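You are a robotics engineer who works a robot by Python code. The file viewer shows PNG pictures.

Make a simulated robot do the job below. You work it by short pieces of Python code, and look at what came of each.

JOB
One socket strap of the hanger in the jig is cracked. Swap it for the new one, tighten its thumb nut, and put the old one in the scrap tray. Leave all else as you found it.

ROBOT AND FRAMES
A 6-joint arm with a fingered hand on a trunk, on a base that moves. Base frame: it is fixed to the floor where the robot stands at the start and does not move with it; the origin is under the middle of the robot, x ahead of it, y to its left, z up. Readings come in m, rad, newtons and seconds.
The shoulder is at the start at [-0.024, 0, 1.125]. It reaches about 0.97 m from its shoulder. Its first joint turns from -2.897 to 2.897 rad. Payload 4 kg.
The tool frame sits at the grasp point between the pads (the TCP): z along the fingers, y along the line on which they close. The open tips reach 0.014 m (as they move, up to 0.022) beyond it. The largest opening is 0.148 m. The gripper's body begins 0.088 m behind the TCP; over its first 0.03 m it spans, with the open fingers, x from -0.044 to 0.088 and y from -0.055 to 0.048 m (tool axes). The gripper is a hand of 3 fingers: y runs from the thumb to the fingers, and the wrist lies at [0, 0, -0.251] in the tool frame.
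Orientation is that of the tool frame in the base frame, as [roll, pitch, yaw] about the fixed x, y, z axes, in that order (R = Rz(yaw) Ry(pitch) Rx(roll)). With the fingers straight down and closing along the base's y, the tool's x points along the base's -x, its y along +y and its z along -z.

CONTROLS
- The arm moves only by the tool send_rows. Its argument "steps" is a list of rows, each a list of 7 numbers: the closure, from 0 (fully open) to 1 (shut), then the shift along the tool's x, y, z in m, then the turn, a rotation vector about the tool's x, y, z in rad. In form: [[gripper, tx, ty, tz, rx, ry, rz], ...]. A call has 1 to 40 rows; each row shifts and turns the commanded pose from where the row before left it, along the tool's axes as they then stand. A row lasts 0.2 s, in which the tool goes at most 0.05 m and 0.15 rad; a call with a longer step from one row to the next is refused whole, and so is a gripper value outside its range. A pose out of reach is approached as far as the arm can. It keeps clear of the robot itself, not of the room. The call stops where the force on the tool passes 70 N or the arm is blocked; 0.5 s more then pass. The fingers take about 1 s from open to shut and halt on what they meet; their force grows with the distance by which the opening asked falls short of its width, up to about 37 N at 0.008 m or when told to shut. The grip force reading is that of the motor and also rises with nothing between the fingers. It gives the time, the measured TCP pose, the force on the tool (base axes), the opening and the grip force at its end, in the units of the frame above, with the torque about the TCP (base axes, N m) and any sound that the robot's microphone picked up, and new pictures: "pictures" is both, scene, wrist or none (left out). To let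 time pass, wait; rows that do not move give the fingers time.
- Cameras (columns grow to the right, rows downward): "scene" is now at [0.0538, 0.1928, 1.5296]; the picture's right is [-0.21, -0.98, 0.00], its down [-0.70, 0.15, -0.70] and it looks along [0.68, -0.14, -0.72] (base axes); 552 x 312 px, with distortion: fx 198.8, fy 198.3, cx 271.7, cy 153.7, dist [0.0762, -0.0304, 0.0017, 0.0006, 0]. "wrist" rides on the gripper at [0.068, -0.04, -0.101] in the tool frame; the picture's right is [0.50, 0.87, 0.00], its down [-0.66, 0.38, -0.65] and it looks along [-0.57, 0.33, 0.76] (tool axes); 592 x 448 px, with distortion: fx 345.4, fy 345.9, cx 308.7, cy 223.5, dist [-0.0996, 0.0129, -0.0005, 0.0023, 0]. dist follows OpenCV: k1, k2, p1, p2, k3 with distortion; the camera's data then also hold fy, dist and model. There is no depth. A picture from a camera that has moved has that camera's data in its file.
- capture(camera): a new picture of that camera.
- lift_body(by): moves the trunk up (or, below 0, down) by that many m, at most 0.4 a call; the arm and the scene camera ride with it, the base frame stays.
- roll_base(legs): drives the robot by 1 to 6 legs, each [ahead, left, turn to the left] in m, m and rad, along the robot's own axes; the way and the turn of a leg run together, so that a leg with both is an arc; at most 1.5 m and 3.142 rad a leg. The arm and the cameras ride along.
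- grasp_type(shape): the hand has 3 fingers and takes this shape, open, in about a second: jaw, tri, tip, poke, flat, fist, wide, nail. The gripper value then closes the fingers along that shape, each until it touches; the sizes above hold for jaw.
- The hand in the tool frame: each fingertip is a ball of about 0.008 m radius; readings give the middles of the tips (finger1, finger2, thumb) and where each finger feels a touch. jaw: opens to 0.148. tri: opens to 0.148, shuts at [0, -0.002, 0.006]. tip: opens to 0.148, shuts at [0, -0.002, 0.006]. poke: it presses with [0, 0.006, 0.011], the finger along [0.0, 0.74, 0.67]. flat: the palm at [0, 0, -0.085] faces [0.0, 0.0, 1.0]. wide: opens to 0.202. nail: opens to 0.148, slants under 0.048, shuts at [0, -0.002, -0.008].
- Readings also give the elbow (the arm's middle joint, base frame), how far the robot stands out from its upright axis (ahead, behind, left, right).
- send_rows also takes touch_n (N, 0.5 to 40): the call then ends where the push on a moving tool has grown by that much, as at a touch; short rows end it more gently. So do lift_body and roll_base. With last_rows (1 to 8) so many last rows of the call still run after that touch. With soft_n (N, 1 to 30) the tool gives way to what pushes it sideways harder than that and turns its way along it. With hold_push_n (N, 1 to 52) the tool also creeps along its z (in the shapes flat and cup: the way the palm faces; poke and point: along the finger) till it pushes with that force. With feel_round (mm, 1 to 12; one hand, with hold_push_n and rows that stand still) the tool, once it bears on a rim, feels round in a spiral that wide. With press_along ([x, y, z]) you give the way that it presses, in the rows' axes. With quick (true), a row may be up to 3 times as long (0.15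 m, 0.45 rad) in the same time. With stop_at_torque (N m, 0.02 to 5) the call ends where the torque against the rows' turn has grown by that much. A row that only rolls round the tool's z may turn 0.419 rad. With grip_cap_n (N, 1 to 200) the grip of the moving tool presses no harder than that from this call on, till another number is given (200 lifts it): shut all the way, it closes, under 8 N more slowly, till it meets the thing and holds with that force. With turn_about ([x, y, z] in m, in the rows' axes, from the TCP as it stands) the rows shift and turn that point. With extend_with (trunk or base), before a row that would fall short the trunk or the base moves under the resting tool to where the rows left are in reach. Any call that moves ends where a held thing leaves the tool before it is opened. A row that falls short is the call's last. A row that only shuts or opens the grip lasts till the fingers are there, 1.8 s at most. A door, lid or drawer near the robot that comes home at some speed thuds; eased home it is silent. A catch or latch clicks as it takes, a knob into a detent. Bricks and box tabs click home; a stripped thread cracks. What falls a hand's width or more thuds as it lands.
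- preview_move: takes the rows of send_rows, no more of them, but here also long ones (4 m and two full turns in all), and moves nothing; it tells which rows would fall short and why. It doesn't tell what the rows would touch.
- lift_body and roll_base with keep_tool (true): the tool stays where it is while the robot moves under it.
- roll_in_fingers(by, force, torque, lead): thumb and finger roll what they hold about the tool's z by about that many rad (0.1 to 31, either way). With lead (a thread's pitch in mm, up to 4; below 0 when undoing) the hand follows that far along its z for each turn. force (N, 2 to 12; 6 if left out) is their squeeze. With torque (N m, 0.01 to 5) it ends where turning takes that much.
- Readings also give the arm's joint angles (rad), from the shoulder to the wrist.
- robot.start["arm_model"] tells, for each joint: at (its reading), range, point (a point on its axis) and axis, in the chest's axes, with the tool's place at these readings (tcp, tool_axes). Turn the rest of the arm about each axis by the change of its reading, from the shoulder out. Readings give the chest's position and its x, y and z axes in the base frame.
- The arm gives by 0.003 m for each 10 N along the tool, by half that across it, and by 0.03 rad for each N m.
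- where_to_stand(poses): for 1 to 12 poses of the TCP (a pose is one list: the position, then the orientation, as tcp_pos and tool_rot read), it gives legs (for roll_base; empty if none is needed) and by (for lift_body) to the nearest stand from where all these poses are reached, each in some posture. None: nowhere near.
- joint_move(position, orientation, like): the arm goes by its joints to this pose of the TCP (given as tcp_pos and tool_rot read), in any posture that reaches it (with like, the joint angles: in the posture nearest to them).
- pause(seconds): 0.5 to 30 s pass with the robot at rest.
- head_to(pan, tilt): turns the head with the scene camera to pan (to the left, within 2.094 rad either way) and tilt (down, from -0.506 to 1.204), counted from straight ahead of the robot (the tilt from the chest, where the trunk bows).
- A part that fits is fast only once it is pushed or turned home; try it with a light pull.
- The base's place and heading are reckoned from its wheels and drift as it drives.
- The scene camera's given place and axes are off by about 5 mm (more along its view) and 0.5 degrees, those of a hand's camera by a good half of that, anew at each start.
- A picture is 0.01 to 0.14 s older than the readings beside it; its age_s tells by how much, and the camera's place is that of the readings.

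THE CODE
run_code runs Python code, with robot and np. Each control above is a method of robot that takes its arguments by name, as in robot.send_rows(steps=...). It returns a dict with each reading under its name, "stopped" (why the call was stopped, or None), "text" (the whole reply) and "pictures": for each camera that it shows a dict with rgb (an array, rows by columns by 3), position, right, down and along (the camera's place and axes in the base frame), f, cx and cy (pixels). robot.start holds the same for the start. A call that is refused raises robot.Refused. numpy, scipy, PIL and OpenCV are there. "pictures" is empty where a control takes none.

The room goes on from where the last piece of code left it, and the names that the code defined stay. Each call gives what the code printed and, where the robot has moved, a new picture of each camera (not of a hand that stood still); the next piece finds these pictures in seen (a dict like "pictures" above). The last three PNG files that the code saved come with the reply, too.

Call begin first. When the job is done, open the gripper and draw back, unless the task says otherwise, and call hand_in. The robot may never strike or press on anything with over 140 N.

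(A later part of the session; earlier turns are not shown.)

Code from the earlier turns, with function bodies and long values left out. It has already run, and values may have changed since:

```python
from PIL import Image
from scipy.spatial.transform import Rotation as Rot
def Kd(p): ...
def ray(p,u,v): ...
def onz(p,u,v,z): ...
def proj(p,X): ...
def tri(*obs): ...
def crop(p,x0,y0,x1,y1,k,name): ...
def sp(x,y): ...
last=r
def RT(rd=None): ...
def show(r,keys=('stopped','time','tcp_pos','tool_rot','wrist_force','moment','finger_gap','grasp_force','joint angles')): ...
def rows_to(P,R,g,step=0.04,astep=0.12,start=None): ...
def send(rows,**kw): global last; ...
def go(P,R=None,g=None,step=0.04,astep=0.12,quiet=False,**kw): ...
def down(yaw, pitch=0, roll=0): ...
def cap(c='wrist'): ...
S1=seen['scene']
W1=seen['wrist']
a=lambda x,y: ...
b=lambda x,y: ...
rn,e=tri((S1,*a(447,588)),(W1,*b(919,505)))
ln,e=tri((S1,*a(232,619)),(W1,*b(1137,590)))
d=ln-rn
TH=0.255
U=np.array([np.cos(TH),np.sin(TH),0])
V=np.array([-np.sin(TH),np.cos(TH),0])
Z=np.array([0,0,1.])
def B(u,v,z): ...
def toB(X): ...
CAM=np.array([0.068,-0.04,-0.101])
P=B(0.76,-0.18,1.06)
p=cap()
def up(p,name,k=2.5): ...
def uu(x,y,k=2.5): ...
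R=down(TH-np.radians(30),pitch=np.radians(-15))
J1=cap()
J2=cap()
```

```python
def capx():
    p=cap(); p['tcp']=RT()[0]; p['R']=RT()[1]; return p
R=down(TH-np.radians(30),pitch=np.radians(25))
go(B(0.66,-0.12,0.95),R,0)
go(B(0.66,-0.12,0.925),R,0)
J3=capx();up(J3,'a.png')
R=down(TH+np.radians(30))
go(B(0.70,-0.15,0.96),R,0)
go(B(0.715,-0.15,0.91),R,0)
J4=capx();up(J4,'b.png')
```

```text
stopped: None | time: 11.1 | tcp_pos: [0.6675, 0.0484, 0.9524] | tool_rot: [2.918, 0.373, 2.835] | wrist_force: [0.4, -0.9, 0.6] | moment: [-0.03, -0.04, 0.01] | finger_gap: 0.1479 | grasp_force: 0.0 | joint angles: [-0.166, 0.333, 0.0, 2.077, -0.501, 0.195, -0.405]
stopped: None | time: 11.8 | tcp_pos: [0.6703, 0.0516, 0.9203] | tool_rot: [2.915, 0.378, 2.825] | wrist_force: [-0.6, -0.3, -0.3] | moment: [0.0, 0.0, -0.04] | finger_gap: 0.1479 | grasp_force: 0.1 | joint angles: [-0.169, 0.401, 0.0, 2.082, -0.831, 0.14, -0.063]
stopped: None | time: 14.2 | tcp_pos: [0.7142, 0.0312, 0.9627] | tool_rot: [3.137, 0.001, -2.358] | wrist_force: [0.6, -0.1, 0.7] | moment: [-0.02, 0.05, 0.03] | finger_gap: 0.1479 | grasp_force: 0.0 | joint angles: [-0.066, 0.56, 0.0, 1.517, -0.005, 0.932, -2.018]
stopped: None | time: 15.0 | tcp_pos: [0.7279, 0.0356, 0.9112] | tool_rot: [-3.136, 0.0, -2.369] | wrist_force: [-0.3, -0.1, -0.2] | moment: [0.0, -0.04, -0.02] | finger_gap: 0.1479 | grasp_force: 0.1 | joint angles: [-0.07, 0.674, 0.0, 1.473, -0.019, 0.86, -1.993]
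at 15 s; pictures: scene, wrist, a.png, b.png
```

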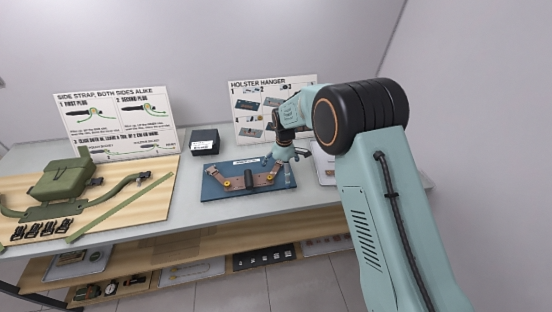

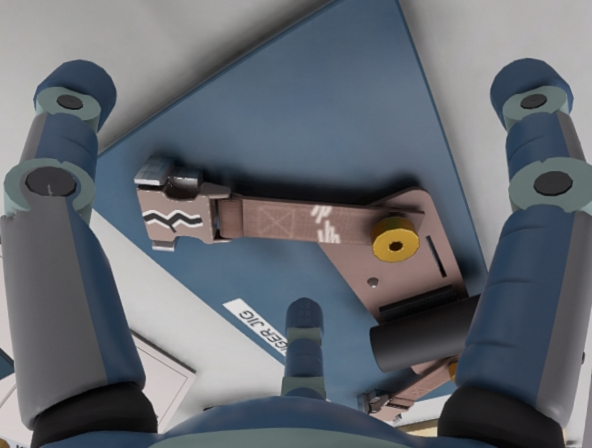

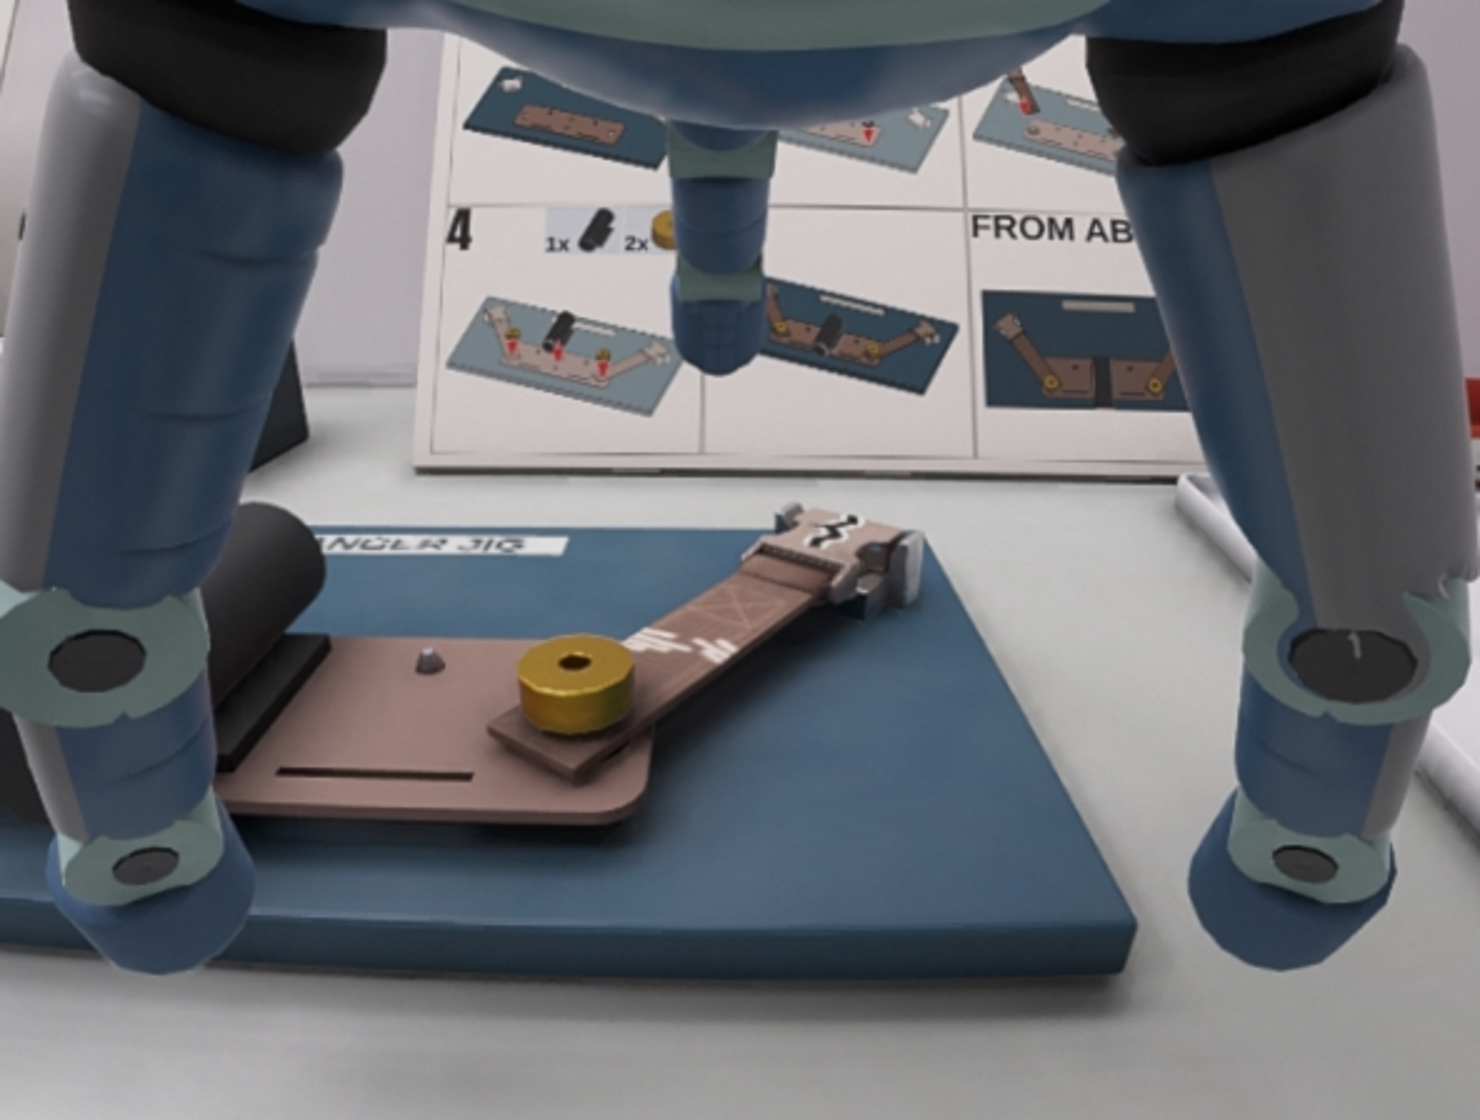

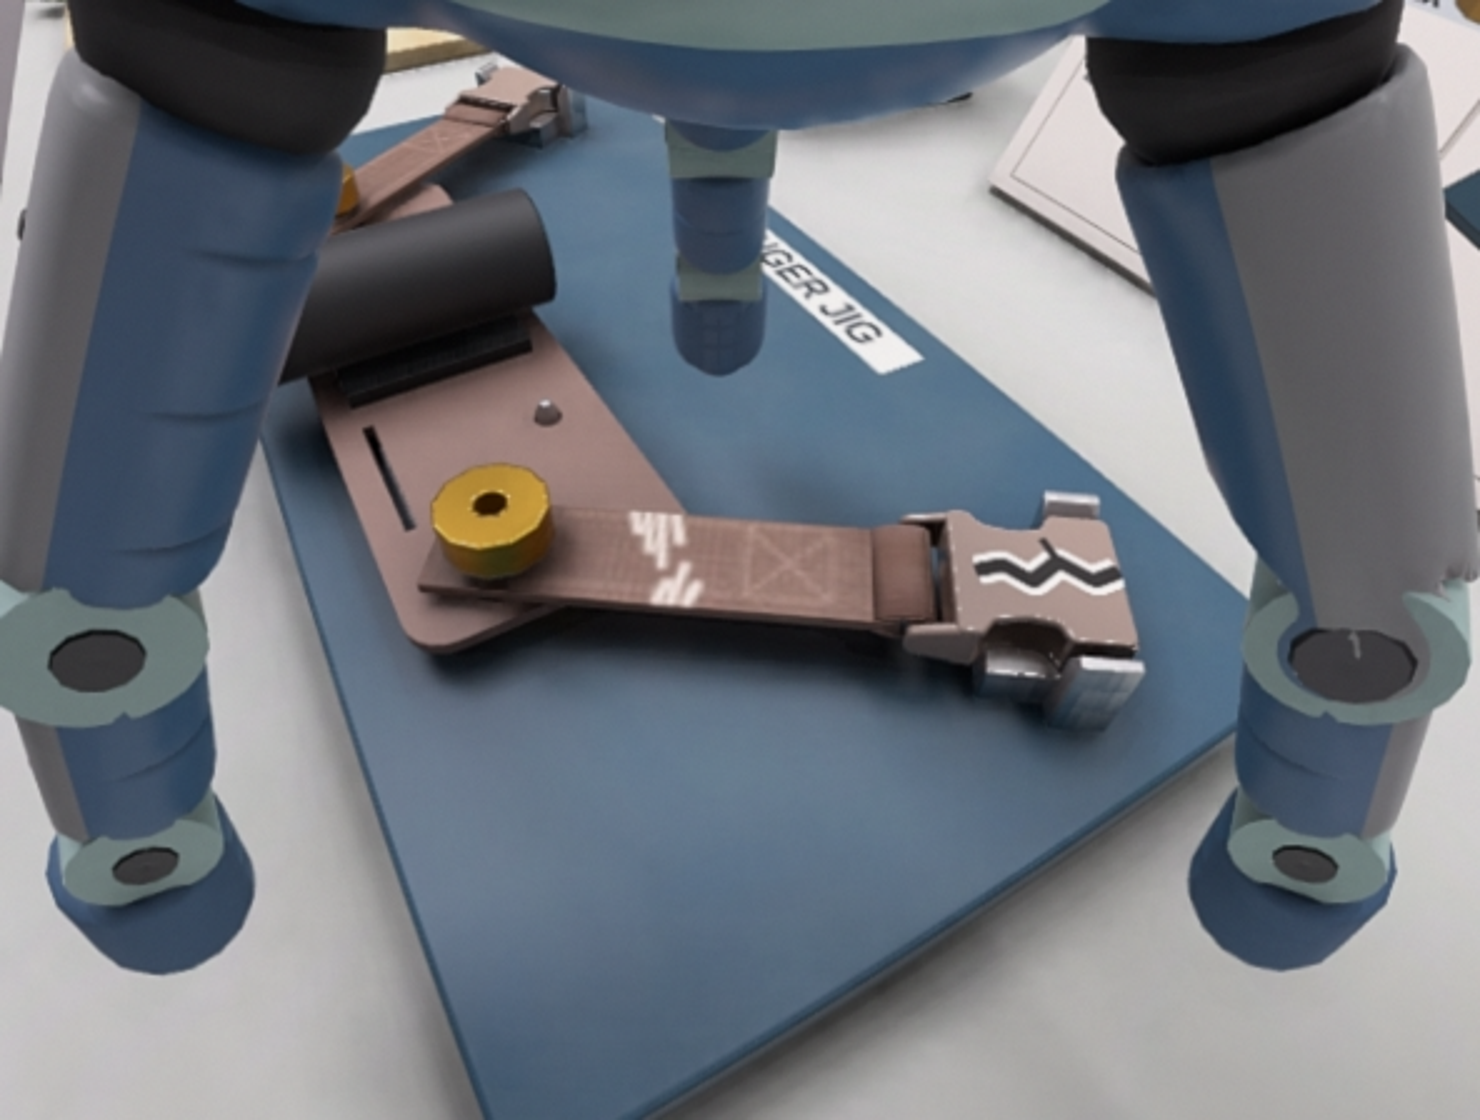

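```python
def T(*o):
    X,e=tri(*[(p,*uu(x,y)) for p,x,y in o]); return toB(X),np.round(np.array(e)*1000,1)
print('nut',T((J1,1062,776),(J2,568,905),(J3,574,661),(J4,490,503)))
print('pin',T((J1,896,699),(J2,398,767),(J3,429,653),(J4,547,404)))
print('strap cornerL',T((J1,986,802),(J2,481,932),(J3,489,728)))
print('strap cornerR',T((J1,1061,853),(J2,582,1017),(J3,575,772),(J4,419,585)))
print('jig FR top',T((J3,1137,922),(J1,1381,925)))
print('sock farL',T((J1,1172,444),(J2,870,402),(J3,806,508),(J4,1104,518)))
print('sock farR',T((J2,989,473),(J3,897,528),(J4,1138,645)))
print('crack near',T((J1,1190,532),(J2,868,527),(J3,817,545),(J4,976,569)))
print('X',T((J1,1127,620),(J2,762,660),(J3,737,607),(J4,790,567)))
print('slot end',T((J1,980,843),(J2,473,991),(J3,472,775),(J4,410,528)))
for J in (J3,J4):
    R=J['R'];print(R.inv().apply(J['position']-J['tcp']),R.inv().apply(J['right']),R.inv().apply(J['along']),J['age_s'])
r=robot.pause(seconds=1);show(r);print(r['text'])
```

```text
nut (array([ 0.6945, -0.0942,  0.8904]), array([1.1, 1.2, 0.7, 1.9]))
pin (array([ 0.7211, -0.0555,  0.8764]), array([1.7, 1.3, 0.8, 2.2]))
strap cornerL (array([ 0.6894, -0.0766,  0.8781]), array([0.3, 0.6, 0.9]))
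strap cornerR (array([ 0.6763, -0.0958,  0.8775]), array([1.1, 1.2, 0.8, 2. ]))
jig FR top (array([ 0.6519, -0.1968,  0.8623]), array([0.3, 0.3]))
sock farL (array([ 0.8036, -0.1548,  0.8834]), array([1. , 0.4, 1.4, 1.8]))
sock farR (array([ 0.7858, -0.1802,  0.883 ]), array([1.3, 1. , 1.3]))
crack near (array([ 0.7702, -0.1523,  0.8843]), array([0.9, 0.9, 0.7, 1.5]))
X (array([ 0.7433, -0.1289,  0.8776]), array([0.9, 1. , 0.7, 1.4]))
slot end (array([ 0.6801, -0.075 ,  0.8734]), array([1. , 1.2, 0.7, 1.7]))
[ 0.0685 -0.0415 -0.1025] [0.5001 0.8659 0.0006] [-0.5678  0.3274  0.7553] 0.021
[ 0.0686 -0.0395 -0.099 ] [ 0.5     0.866  -0.0007] [-0.5661  0.3276  0.7564] 0.037
stopped: None | time: 16.0 | tcp_pos: [0.728, 0.0354, 0.9115] | tool_rot: [-3.134, 0.0, -2.368] | wrist_force: [-0.1, -0.1, -0.7] | moment: [0.01, 0.0, -0.01] | finger_gap: 0.1479 | grasp_force: 0.2 | joint angles: [-0.07, 0.672, 0.0, 1.477, -0.019, 0.857, -1.993]
time: 16.0
tcp_pos: [0.728, 0.0354, 0.9115]
tool_rot: [-3.134, 0.0, -2.368]
wrist_force: [-0.1, -0.1, -0.7]
mean force: [0.18, -0.06, -0.36]
moment: [0.01, 0.0, -0.01]
finger_gap: 0.1479
grasp_force: 0.2
shape: jaw
fingertips: [[0.0711, 0.0412, 0.0061], [-0.072, 0.0413, 0.006], [0.0006, -0.0813, 0.0065]]
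joint angles: [-0.07, 0.672, 0.0, 1.477, -0.019, 0.857, -1.993]
elbow: [0.4574, -0.0621, 1.3573]
trunk travel left (down, up): [-0.275, 0.042]
robot x, y, heading: [0.1995, -0.1461, 0.268]
stands out: [0.612, 0.278, 0.349, 0.26]
chest position: [0.1476, -0.1638, 1.1281]
chest axes: [[0.9559, 0.2622, -0.1322], [-0.2645, 0.9644, 0.0], [0.1275, 0.035, 0.9912]]
head pan, tilt: [-0.208, 0.798]
at 16 s; pictures: scene, wrist
```

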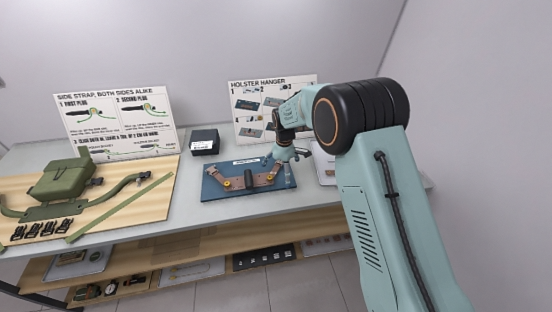

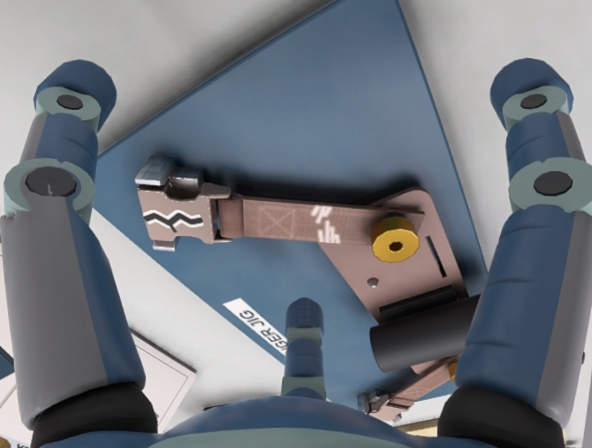

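```python
c=robot.capture(camera='wrist');print(c.keys());print(c['text'])
p=c['pictures']['wrist'];print(p['position'],J4['position'],seen['wrist']['position'])
last=r
P,R=RT();print(R.inv().apply(p['position']-P))
def rep(r):
    P,R=RT(r);p=r['pictures']['wrist']
    print(toB(P),np.array(r['tool_rot']),toB(p['position']),R.inv().apply(p['position']-P),r['robot x, y, heading'],r['chest position'])
for rows in ([[0,0,0,0,0,0,0]],[[0,0,0,-0.02,0,0,0]],[[0,0,0,0,0,0,0]]*3,[[0,0,0,-0.01,0,0,0]],[[0,0,0,0,0,0,0]]*3,[[0,0,0,0.01,0,0,0]],[[0,0,0,0,0,0,0]]*3):
    rep(send(rows,pictures='wrist'))
```

```text
dict_keys(['stopped', 'text', 'taken', 'pictures'])
taken
[ 0.7059 -0.0405  1.0106] [ 0.706  -0.0402  1.0104] [ 0.7059 -0.0405  1.0106]
[ 0.0688 -0.0396 -0.0988]
[ 0.7134 -0.1494  0.9115] [-3.134  0.    -2.368] [ 0.6729 -0.2173  1.0106] [ 0.0688 -0.0396 -0.0988] [0.1995, -0.1461, 0.268] [0.1476, -0.1638, 1.1281]
[ 0.7137 -0.1503  0.9287] [-3.134  0.    -2.369] [ 0.6733 -0.2182  1.0294] [ 0.0687 -0.0398 -0.1004] [0.1995, -0.1461, 0.268] [0.1475, -0.1639, 1.1281]
[ 0.7138 -0.1501  0.9284] [-3.134  0.    -2.368] [ 0.6735 -0.2181  1.0291] [ 0.0688 -0.0398 -0.1004] [0.1995, -0.1461, 0.268] [0.1476, -0.1638, 1.1281]
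[ 0.7131 -0.1496  0.938 ] [-3.134  0.    -2.368] [ 0.6727 -0.218   1.0389] [ 0.069  -0.0401 -0.1006] [0.1995, -0.1461, 0.268] [0.1476, -0.1638, 1.1281]
[ 0.7131 -0.1496  0.938 ] [-3.134  0.    -2.368] [ 0.6726 -0.2181  1.039 ] [ 0.0691 -0.0402 -0.1007] [0.1995, -0.1461, 0.268] [0.1476, -0.1638, 1.1281]
[ 0.7126 -0.1522  0.9274] [-3.134 -0.002 -2.369] [ 0.6726 -0.2196  1.0295] [ 0.0683 -0.0395 -0.1017] [0.1995, -0.1461, 0.268] [0.1476, -0.1639, 1.1281]
[ 0.7116 -0.1498  0.9278] [-3.134  0.    -2.368] [ 0.6728 -0.2188  1.0286] [ 0.0679 -0.0414 -0.1005] [0.1995, -0.1461, 0.268] [0.1476, -0.1638, 1.1281]
at 20 s; pictures: scene, wrist
```

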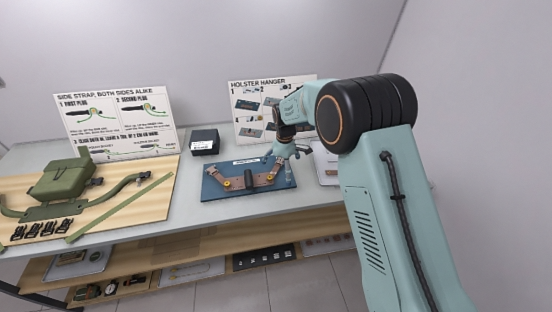

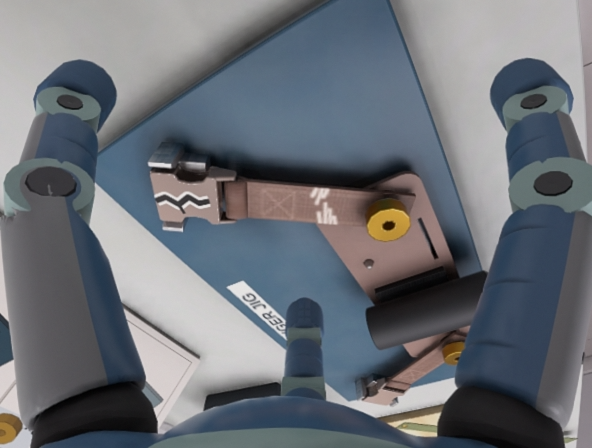

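```python
CAM=np.array([0.0684,-0.0400,-0.1006])
cr=np.array([0.5,np.sqrt(3)/2,0]);ca=np.array([-0.5665,0.3271,0.7563]);ca/=np.linalg.norm(ca);cd=np.cross(ca,cr)
RC=np.stack([cr,cd,ca],1)
def toolpose(p):
    M=np.stack([p['right'],p['down'],p['along']],1)
    R=Rot.from_matrix(M@RC.T); return np.array(p['position'])-R.apply(CAM),R
POSE=[None]
def upd():
    POSE[0]=toolpose(cap()); return POSE[0]
def RT(rd=None):
    if rd is not None: return np.array(rd['tcp_pos'],float),Rot.from_euler('xyz',rd['tool_rot'])
    return upd()
def yawof(R):
    y=R.apply([0,1,0]); return np.arctan2(-y[0],y[1])
def show(r=None):
    r=r or last
    P,R=RT(); zt=toB(R.apply([0,0,1]))
    print('stop',r['stopped'],'t',r['time'],'B',toB(P),'yaw %.1f'%np.degrees(yawof(R)-TH),'tilt',zt[:2].round(3),'F',toB(r['wrist_force']).round(1),'M',toB(r['moment']).round(2),'gap',r['finger_gap'],'gf',r['grasp_force'],'q7',r['joint angles'][-1])
views=[]
for az,(u,v,z),pt in [(60,(0.72,-0.12,0.95),0),(0,(0.71,-0.11,0.95),0),(-60,(0.71,-0.11,0.95),0),(-120,(0.71,-0.11,0.95),0),(-180,(0.71,-0.11,0.95),0)]:
    go(B(u,v,z),down(TH+np.radians(az-30)),0)
    send([[0]*7]*2)
    views.append(cap())
for i in (2,3,4): up(views[i],f'v{i}.png')
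```

```text
stop None t 21.1 B [ 0.7221 -0.1178  0.9496] yaw 30.1 tilt [-0.001  0.005] F [ 0.  -0.2  0. ] M [ 0.    0.   -0.03] gap 0.1479 gf 0.1 q7 -1.957
stop None t 23.8 B [ 0.7095 -0.1125  0.9515] yaw -30.3 tilt [-0.003 -0.002] F [-0.7  0.3  0.2] M [ 0.01 -0.01 -0.02] gap 0.1479 gf 0.0 q7 -0.881
stop None t 26.5 B [ 0.7093 -0.1094  0.9501] yaw -90.1 tilt [ 0.004 -0.   ] F [-0.2 -0.6 -0.4] M [-0.01  0.02  0.01] gap 0.1479 gf 0.0 q7 0.166
stop None t 29.3 B [ 0.7099 -0.111   0.9504] yaw -150.1 tilt [-0.    -0.004] F [0.7 0.3 0.4] M [-0.02 -0.   -0.02] gap 0.1479 gf 0.0 q7 1.215
stop None t 32.0 B [ 0.71   -0.1098  0.9499] yaw 149.6 tilt [ 0.003 -0.001] F [ 0.8  0.1 -0.2] M [ 0.02 -0.01 -0.02] gap 0.1479 gf 0.1 q7 2.267
at 32 s; pictures: scene, wrist, v2.png, v3.png, v4.png
```

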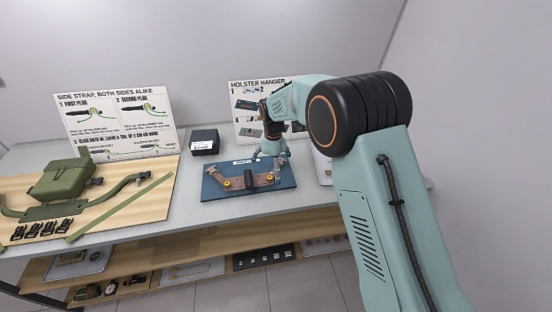

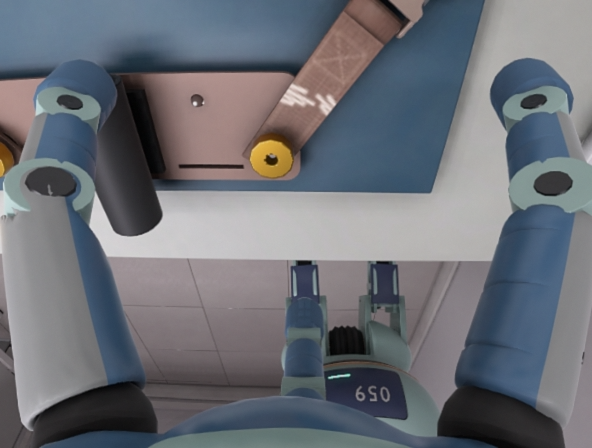

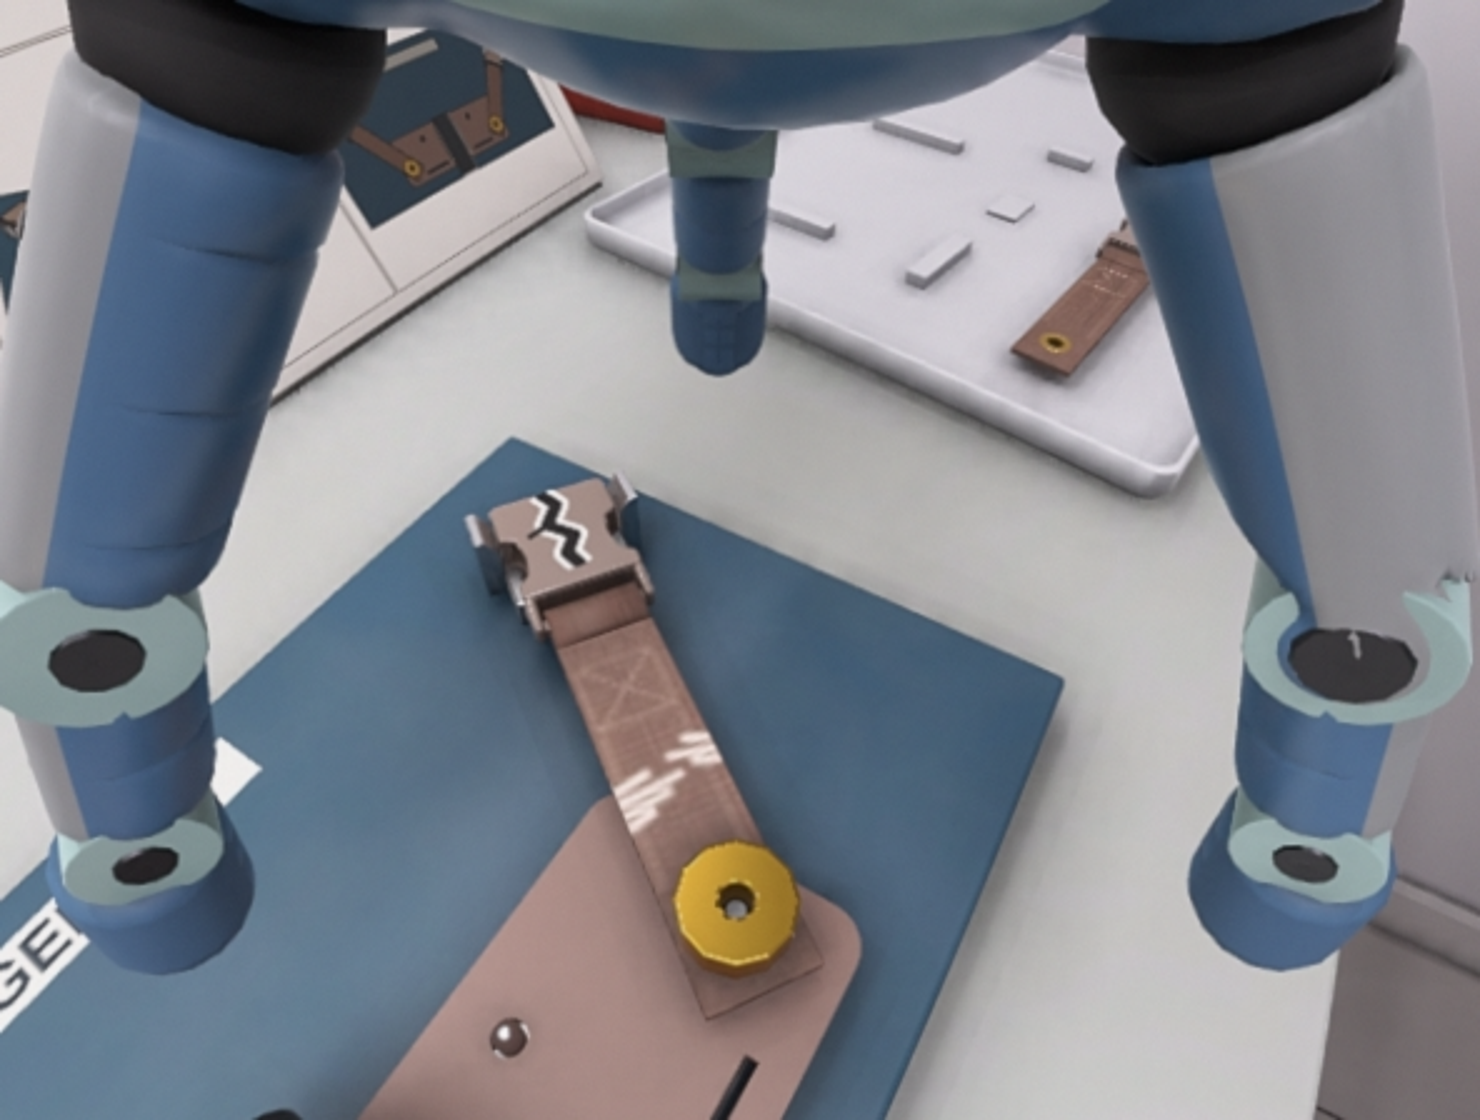

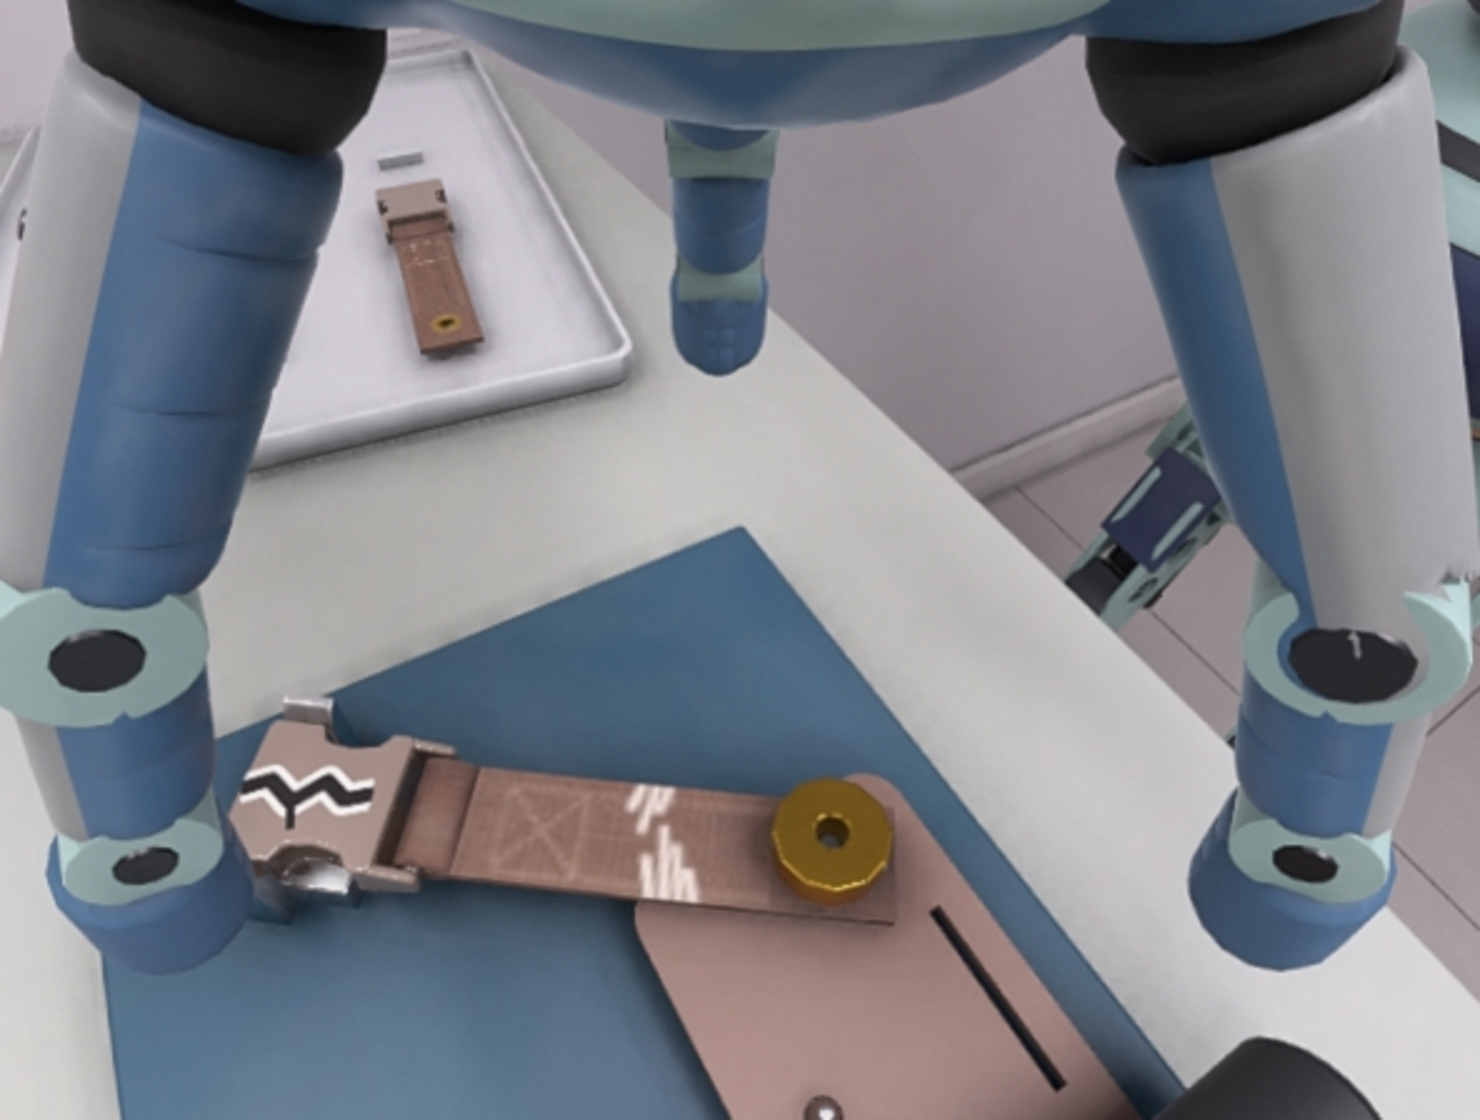

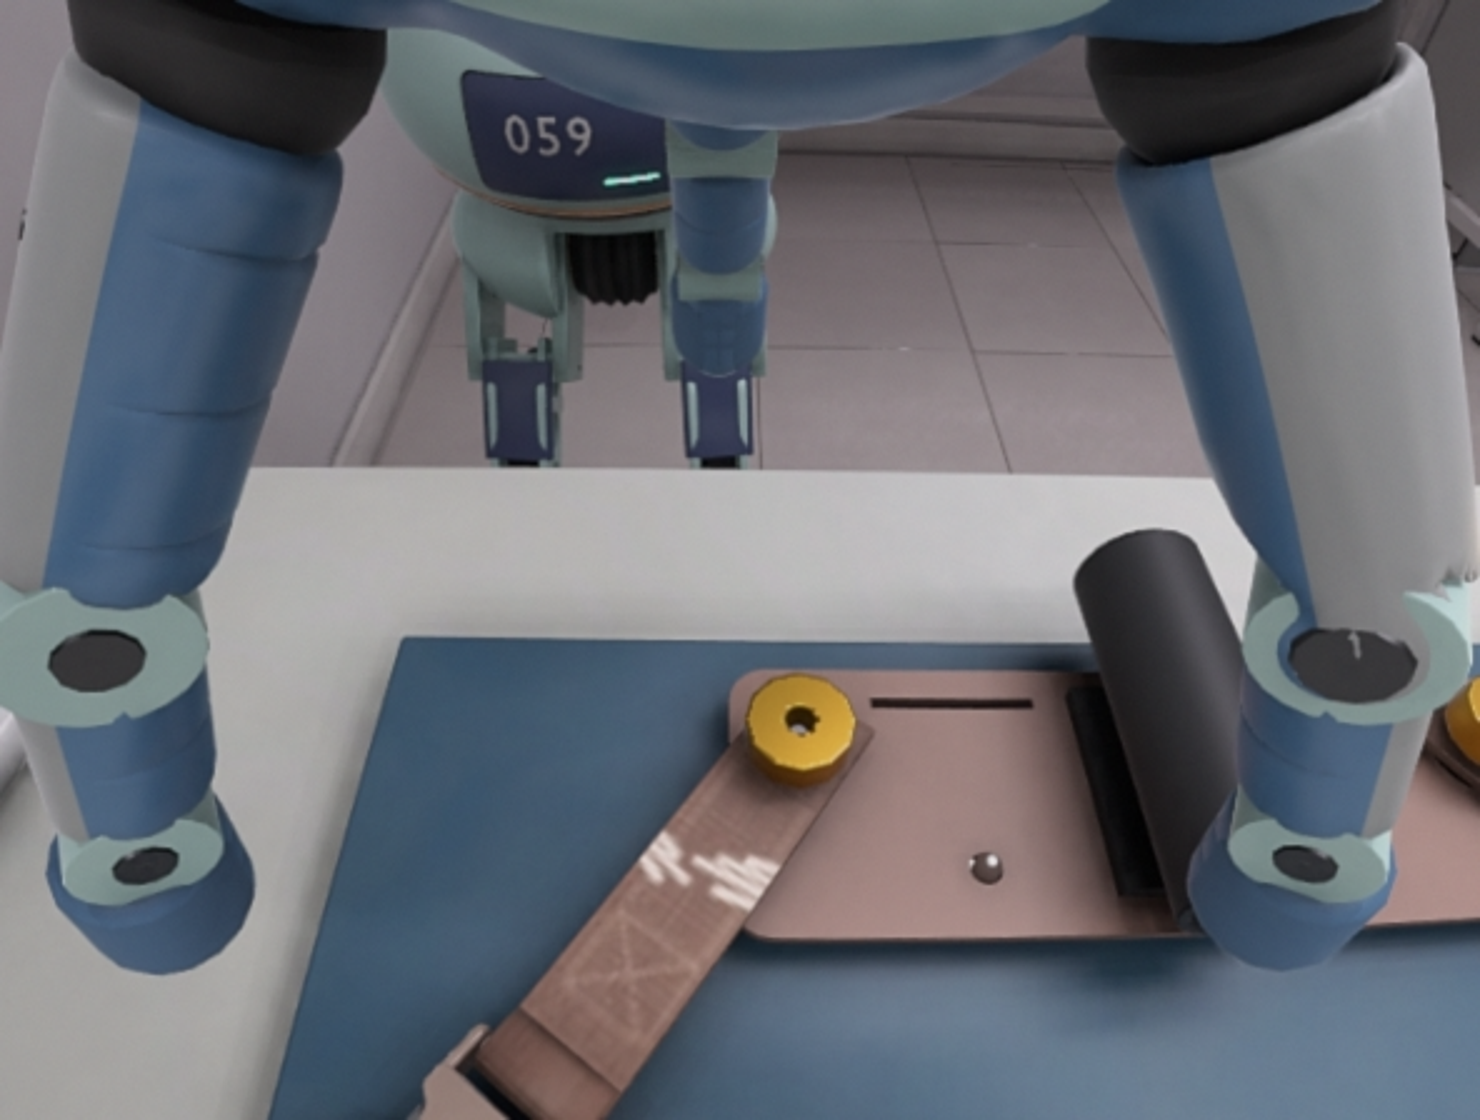

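```python
for i in (0,1): up(views[i],f'v{i}.png')
```

```text
at 32 s; pictures: v0.png, v1.png
```

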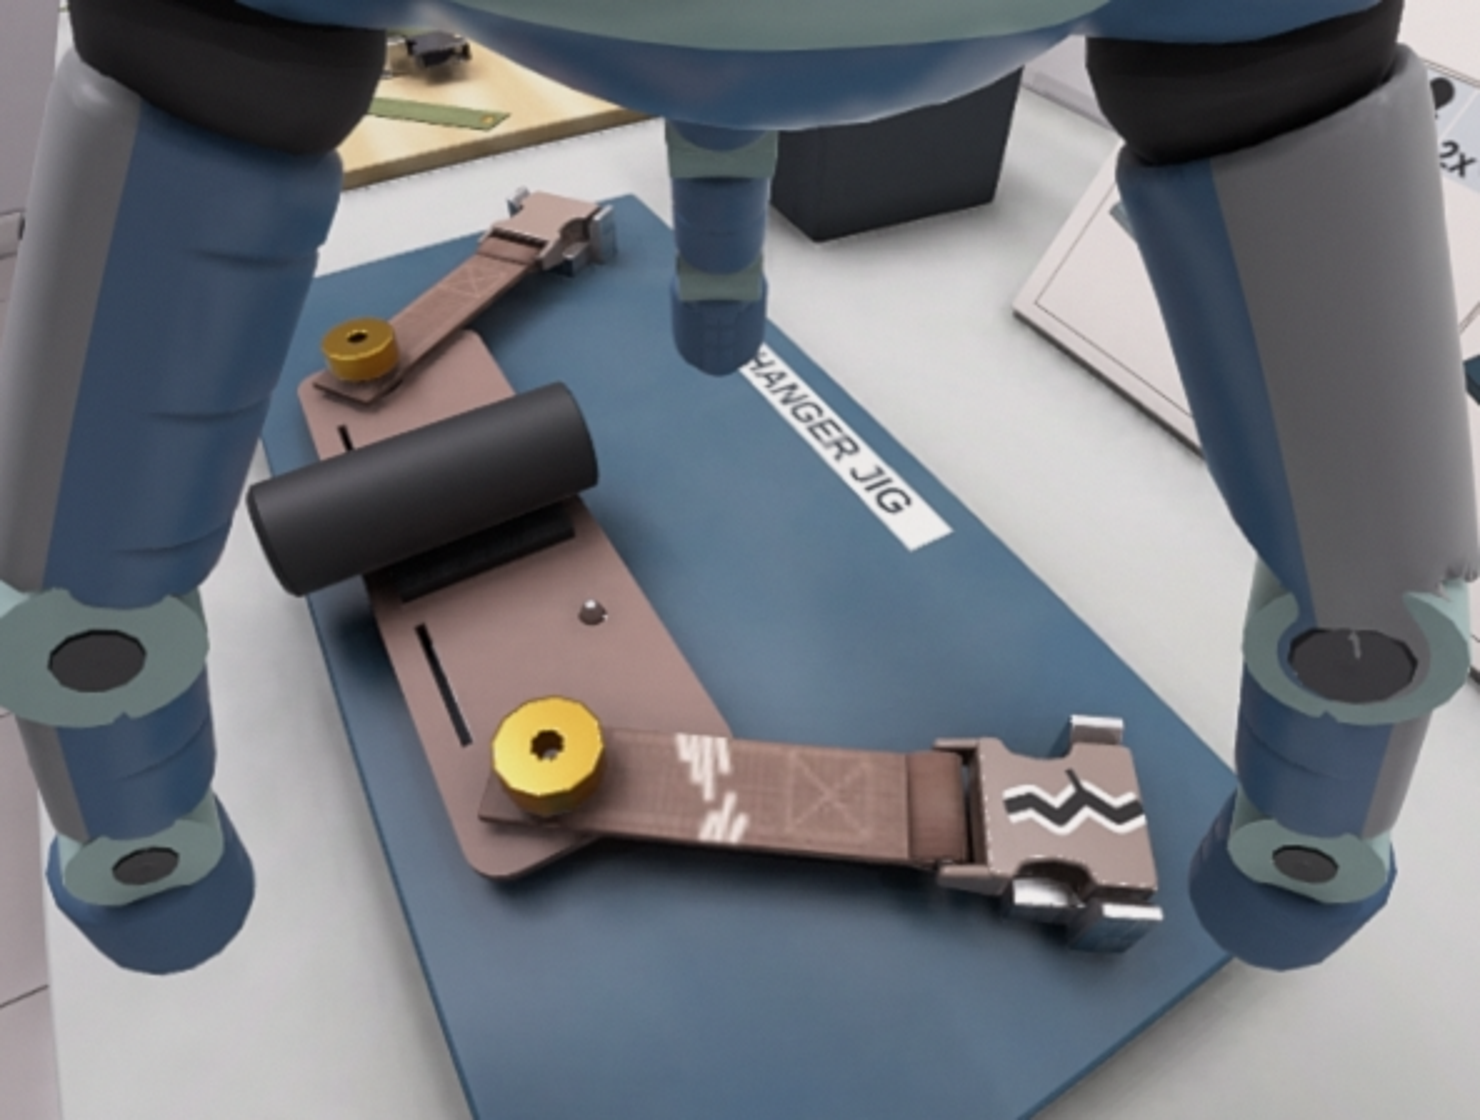

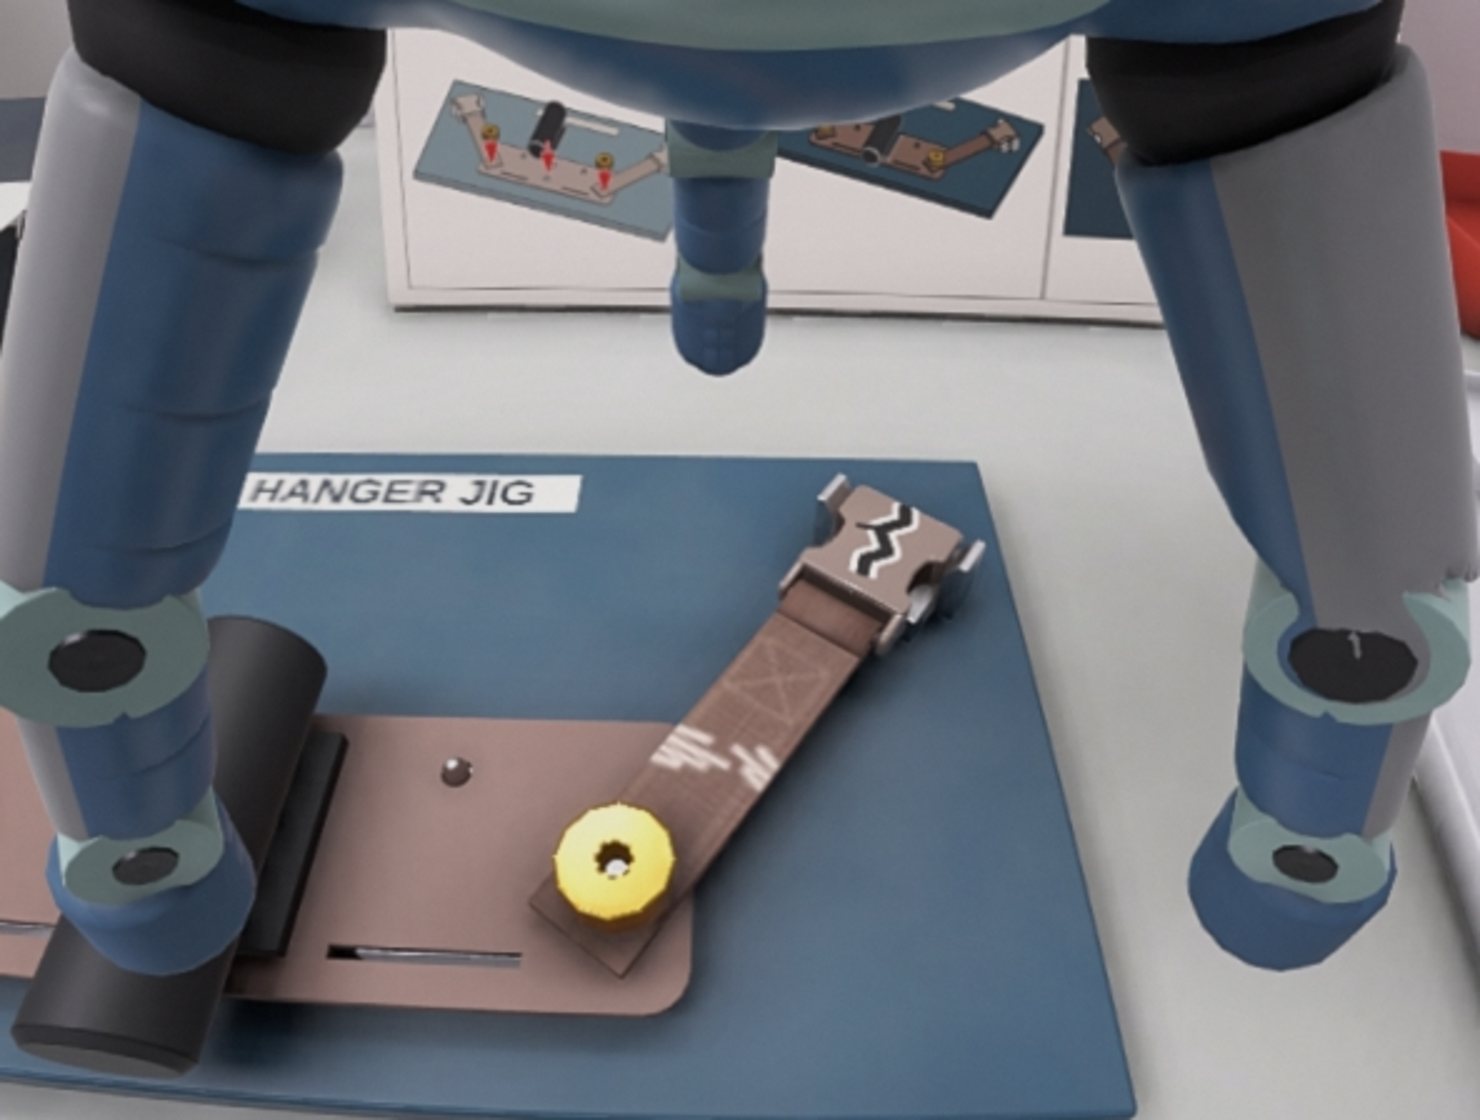

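```python
from scipy.optimize import least_squares
v0,v1,v2,v3,v4=views
obs={
'nut':[(J1,1062,776),(J2,568,905),(J3,574,661),(J4,490,503),(v0,547,745),(v1,614,859),(v2,736,902),(v3,832,830),(v4,801,719)],
'X':[(J1,1127,620),(J2,762,660),(J3,737,607),(J4,790,567),(v0,830,797),(v1,778,680),(v2,627,688),(v3,543,831),(v4,630,972)],
'slot':[(J1,980,843),(J2,473,991),(J3,472,775),(J4,410,528),(v0,467,744),(v1,521,959),(v2,751,1059),(v3,935,910),(v4,871,703)],
'cL':[(J1,986,802),(J2,481,932),(J3,489,728),(v1,529,904),(v2,706,1018),(v3,895,920),(v4,874,732)],
'cR':[(J1,1061,853),(J2,582,1017),(J3,575,772),(J4,419,585),(v0,479,817),(v1,621,975),(v2,821,964)],
'crack':[(J1,1190,532),(J2,868,527),(J3,817,545),(J4,976,569),(v0,1006,805),(v1,864,576),(v2,579,565),(v3,373,795)],
'jFR':[(J3,1137,922),(v2,1063,680),(v3,742,526),(v4,403,637),(v1,1136,1110)],
'jBR':[(J2,1008,353),(v1,976,462),(v2,512,437)],
'lab':[(J1,910,453),(J2,533,422),(J3,563,555),(J4,883,374),(v0,912,550),(v1,577,512),(v2,262,769)],
'lab2':[(J1,907,415),(J2,538,372),(J3,568,537),(J4,923,358),(v0,952,531),(v1,581,476)],
'gromm':[(v2,1055,343),(v3,446,323)],
'lnut':[(J1,425,769),(v0,357,338)],
}
def corr(p,c):
    M=np.stack([p['right'],p['down'],p['along']],1)
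    q=dict(p);q['position']=np.array(p['position'])+M@c[:3]
    M=M@Rot.from_rotvec(c[3:6]).as_matrix()
    q['right'],q['down'],q['along']=M.T;return q
names=list(obs)
X0=np.array([tri(*[(p,*uu(x,y)) for p,x,y in obs[n]])[0] for n in names])
def res(z):
    c=z[:6];X=z[6:].reshape(-1,3);o=[]
    for n,Xi in zip(names,X):
        for p,x,y in obs[n]: o+=list(proj(corr(p,c),Xi)[0]-uu(x,y))
    return np.r_[o,c[:3]/0.003*0.5,c[3:]/0.005*0.5]
f=least_squares(res,np.r_[np.zeros(6),X0.ravel()],x_scale=0.001,loss='soft_l1')
CAL=f.x[:6];print(CAL,np.sqrt(np.mean(res(f.x)**2)),np.sqrt(np.mean(res(np.r_[np.zeros(6),X0.ravel()])**2)))
print(np.sqrt(np.diag(np.linalg.inv(f.jac.T@f.jac)))[:9]*0.5)
for n,X in zip(names,f.x[6:].reshape(-1,3)): print(n,toB(X))
print(res(f.x)[:36].reshape(-1,2).round(1).T)
```

```text
[ 0.0016  0.0027 -0.0036 -0.0038  0.0049  0.0049] 0.7395965888985939 2.9090689973854675
[0.0003 0.0004 0.0004 0.0021 0.0015 0.0014 0.0001 0.0001 0.0003]
nut [ 0.695  -0.0915  0.8941]
X [ 0.7438 -0.1266  0.8814]
slot [ 0.6806 -0.0719  0.8767]
cL [ 0.6908 -0.0735  0.8809]
cR [ 0.6767 -0.0928  0.8807]
crack [ 0.7726 -0.1497  0.8865]
jFR [ 0.6519 -0.1952  0.8646]
jBR [ 0.8402 -0.1992  0.8635]
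lab [ 0.816  -0.0692  0.865 ]
lab2 [ 0.831  -0.0696  0.8659]
gromm [ 0.6943 -0.352   0.8613]
lnut [0.699  0.0772 0.8952]
[[-0.8 -1.4  0.6 -0.5  1.2  1.3 -0.1 -0.4 -0.4 -1.7 -1.1  0.2 -0.6  1.5
   1.3  0.1  0.  -0.5]
 [-0.  -0.  -0.1  0.1 -0.1 -0.1  1.5 -0.3 -0.8 -0.4 -0.3 -0.2  0.7 -0.1
  -0.5  0.3  0.4 -2.3]]
at 32 s; pictures: none, as the robot has not moved
```

```python
def C(p): return corr(p,CAL)
def T(*o,k=2.5):
    X,e=tri(*[(C(p),*uu(x,y,k)) for p,x,y in o]); return toB(X),np.round(np.array(e)*1000,1)
def OZ(p,x,y,z,k=2.5): return toB(onz(C(p),*uu(x,y,k),z))
print('nut dia',OZ(J2,502,905,.8941),OZ(J2,640,907,.8941),'hole',OZ(J2,547,905,.8941),OZ(J2,590,905,.8941))
go(B(0.71,-0.15,1.0),down(TH+np.radians(-150)),0,quiet=True)
go(B(0.70,-0.41,0.98),down(TH+np.radians(-30)),0,quiet=True)
go(B(0.685,-0.42,0.91),down(TH+np.radians(-30)),0)
N1=cap();up(N1,'a.png')
go(B(0.69,-0.40,0.91),down(TH+np.radians(-120)),0)
N2=cap();up(N2,'b.png')
go(B(0.69,-0.42,0.91),down(TH+np.radians(-210)),0)
N3=cap();up(N3,'c.png')
```

```text
nut dia [ 0.6948 -0.0795  0.8941] [ 0.6948 -0.1033  0.8941] hole [ 0.695  -0.0873  0.8941] [ 0.695  -0.0947  0.8941]
stop None t 39.7 B [ 0.6865 -0.4217  0.9089] yaw -30.2 tilt [-0.001  0.002] F [-0.2  1.1 -1.1] M [0.   0.01 0.02] gap 0.1479 gf 0.0 q7 -1.477
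stop None t 42.9 B [ 0.6893 -0.3993  0.9101] yaw -120.1 tilt [-0.003 -0.001] F [ 0.2 -0.1 -0.4] M [-0.03  0.02  0.01] gap 0.1479 gf 0.0 q7 0.138
stop None t 46.1 B [ 0.6893 -0.4209  0.9112] yaw 149.7 tilt [0.002 0.003] F [ 0.3 -0.4  0.2] M [-0.01  0.02 -0.01] gap 0.1479 gf 0.1 q7 1.672
at 46 s; pictures: scene, wrist, a.png, b.png, c.png
```

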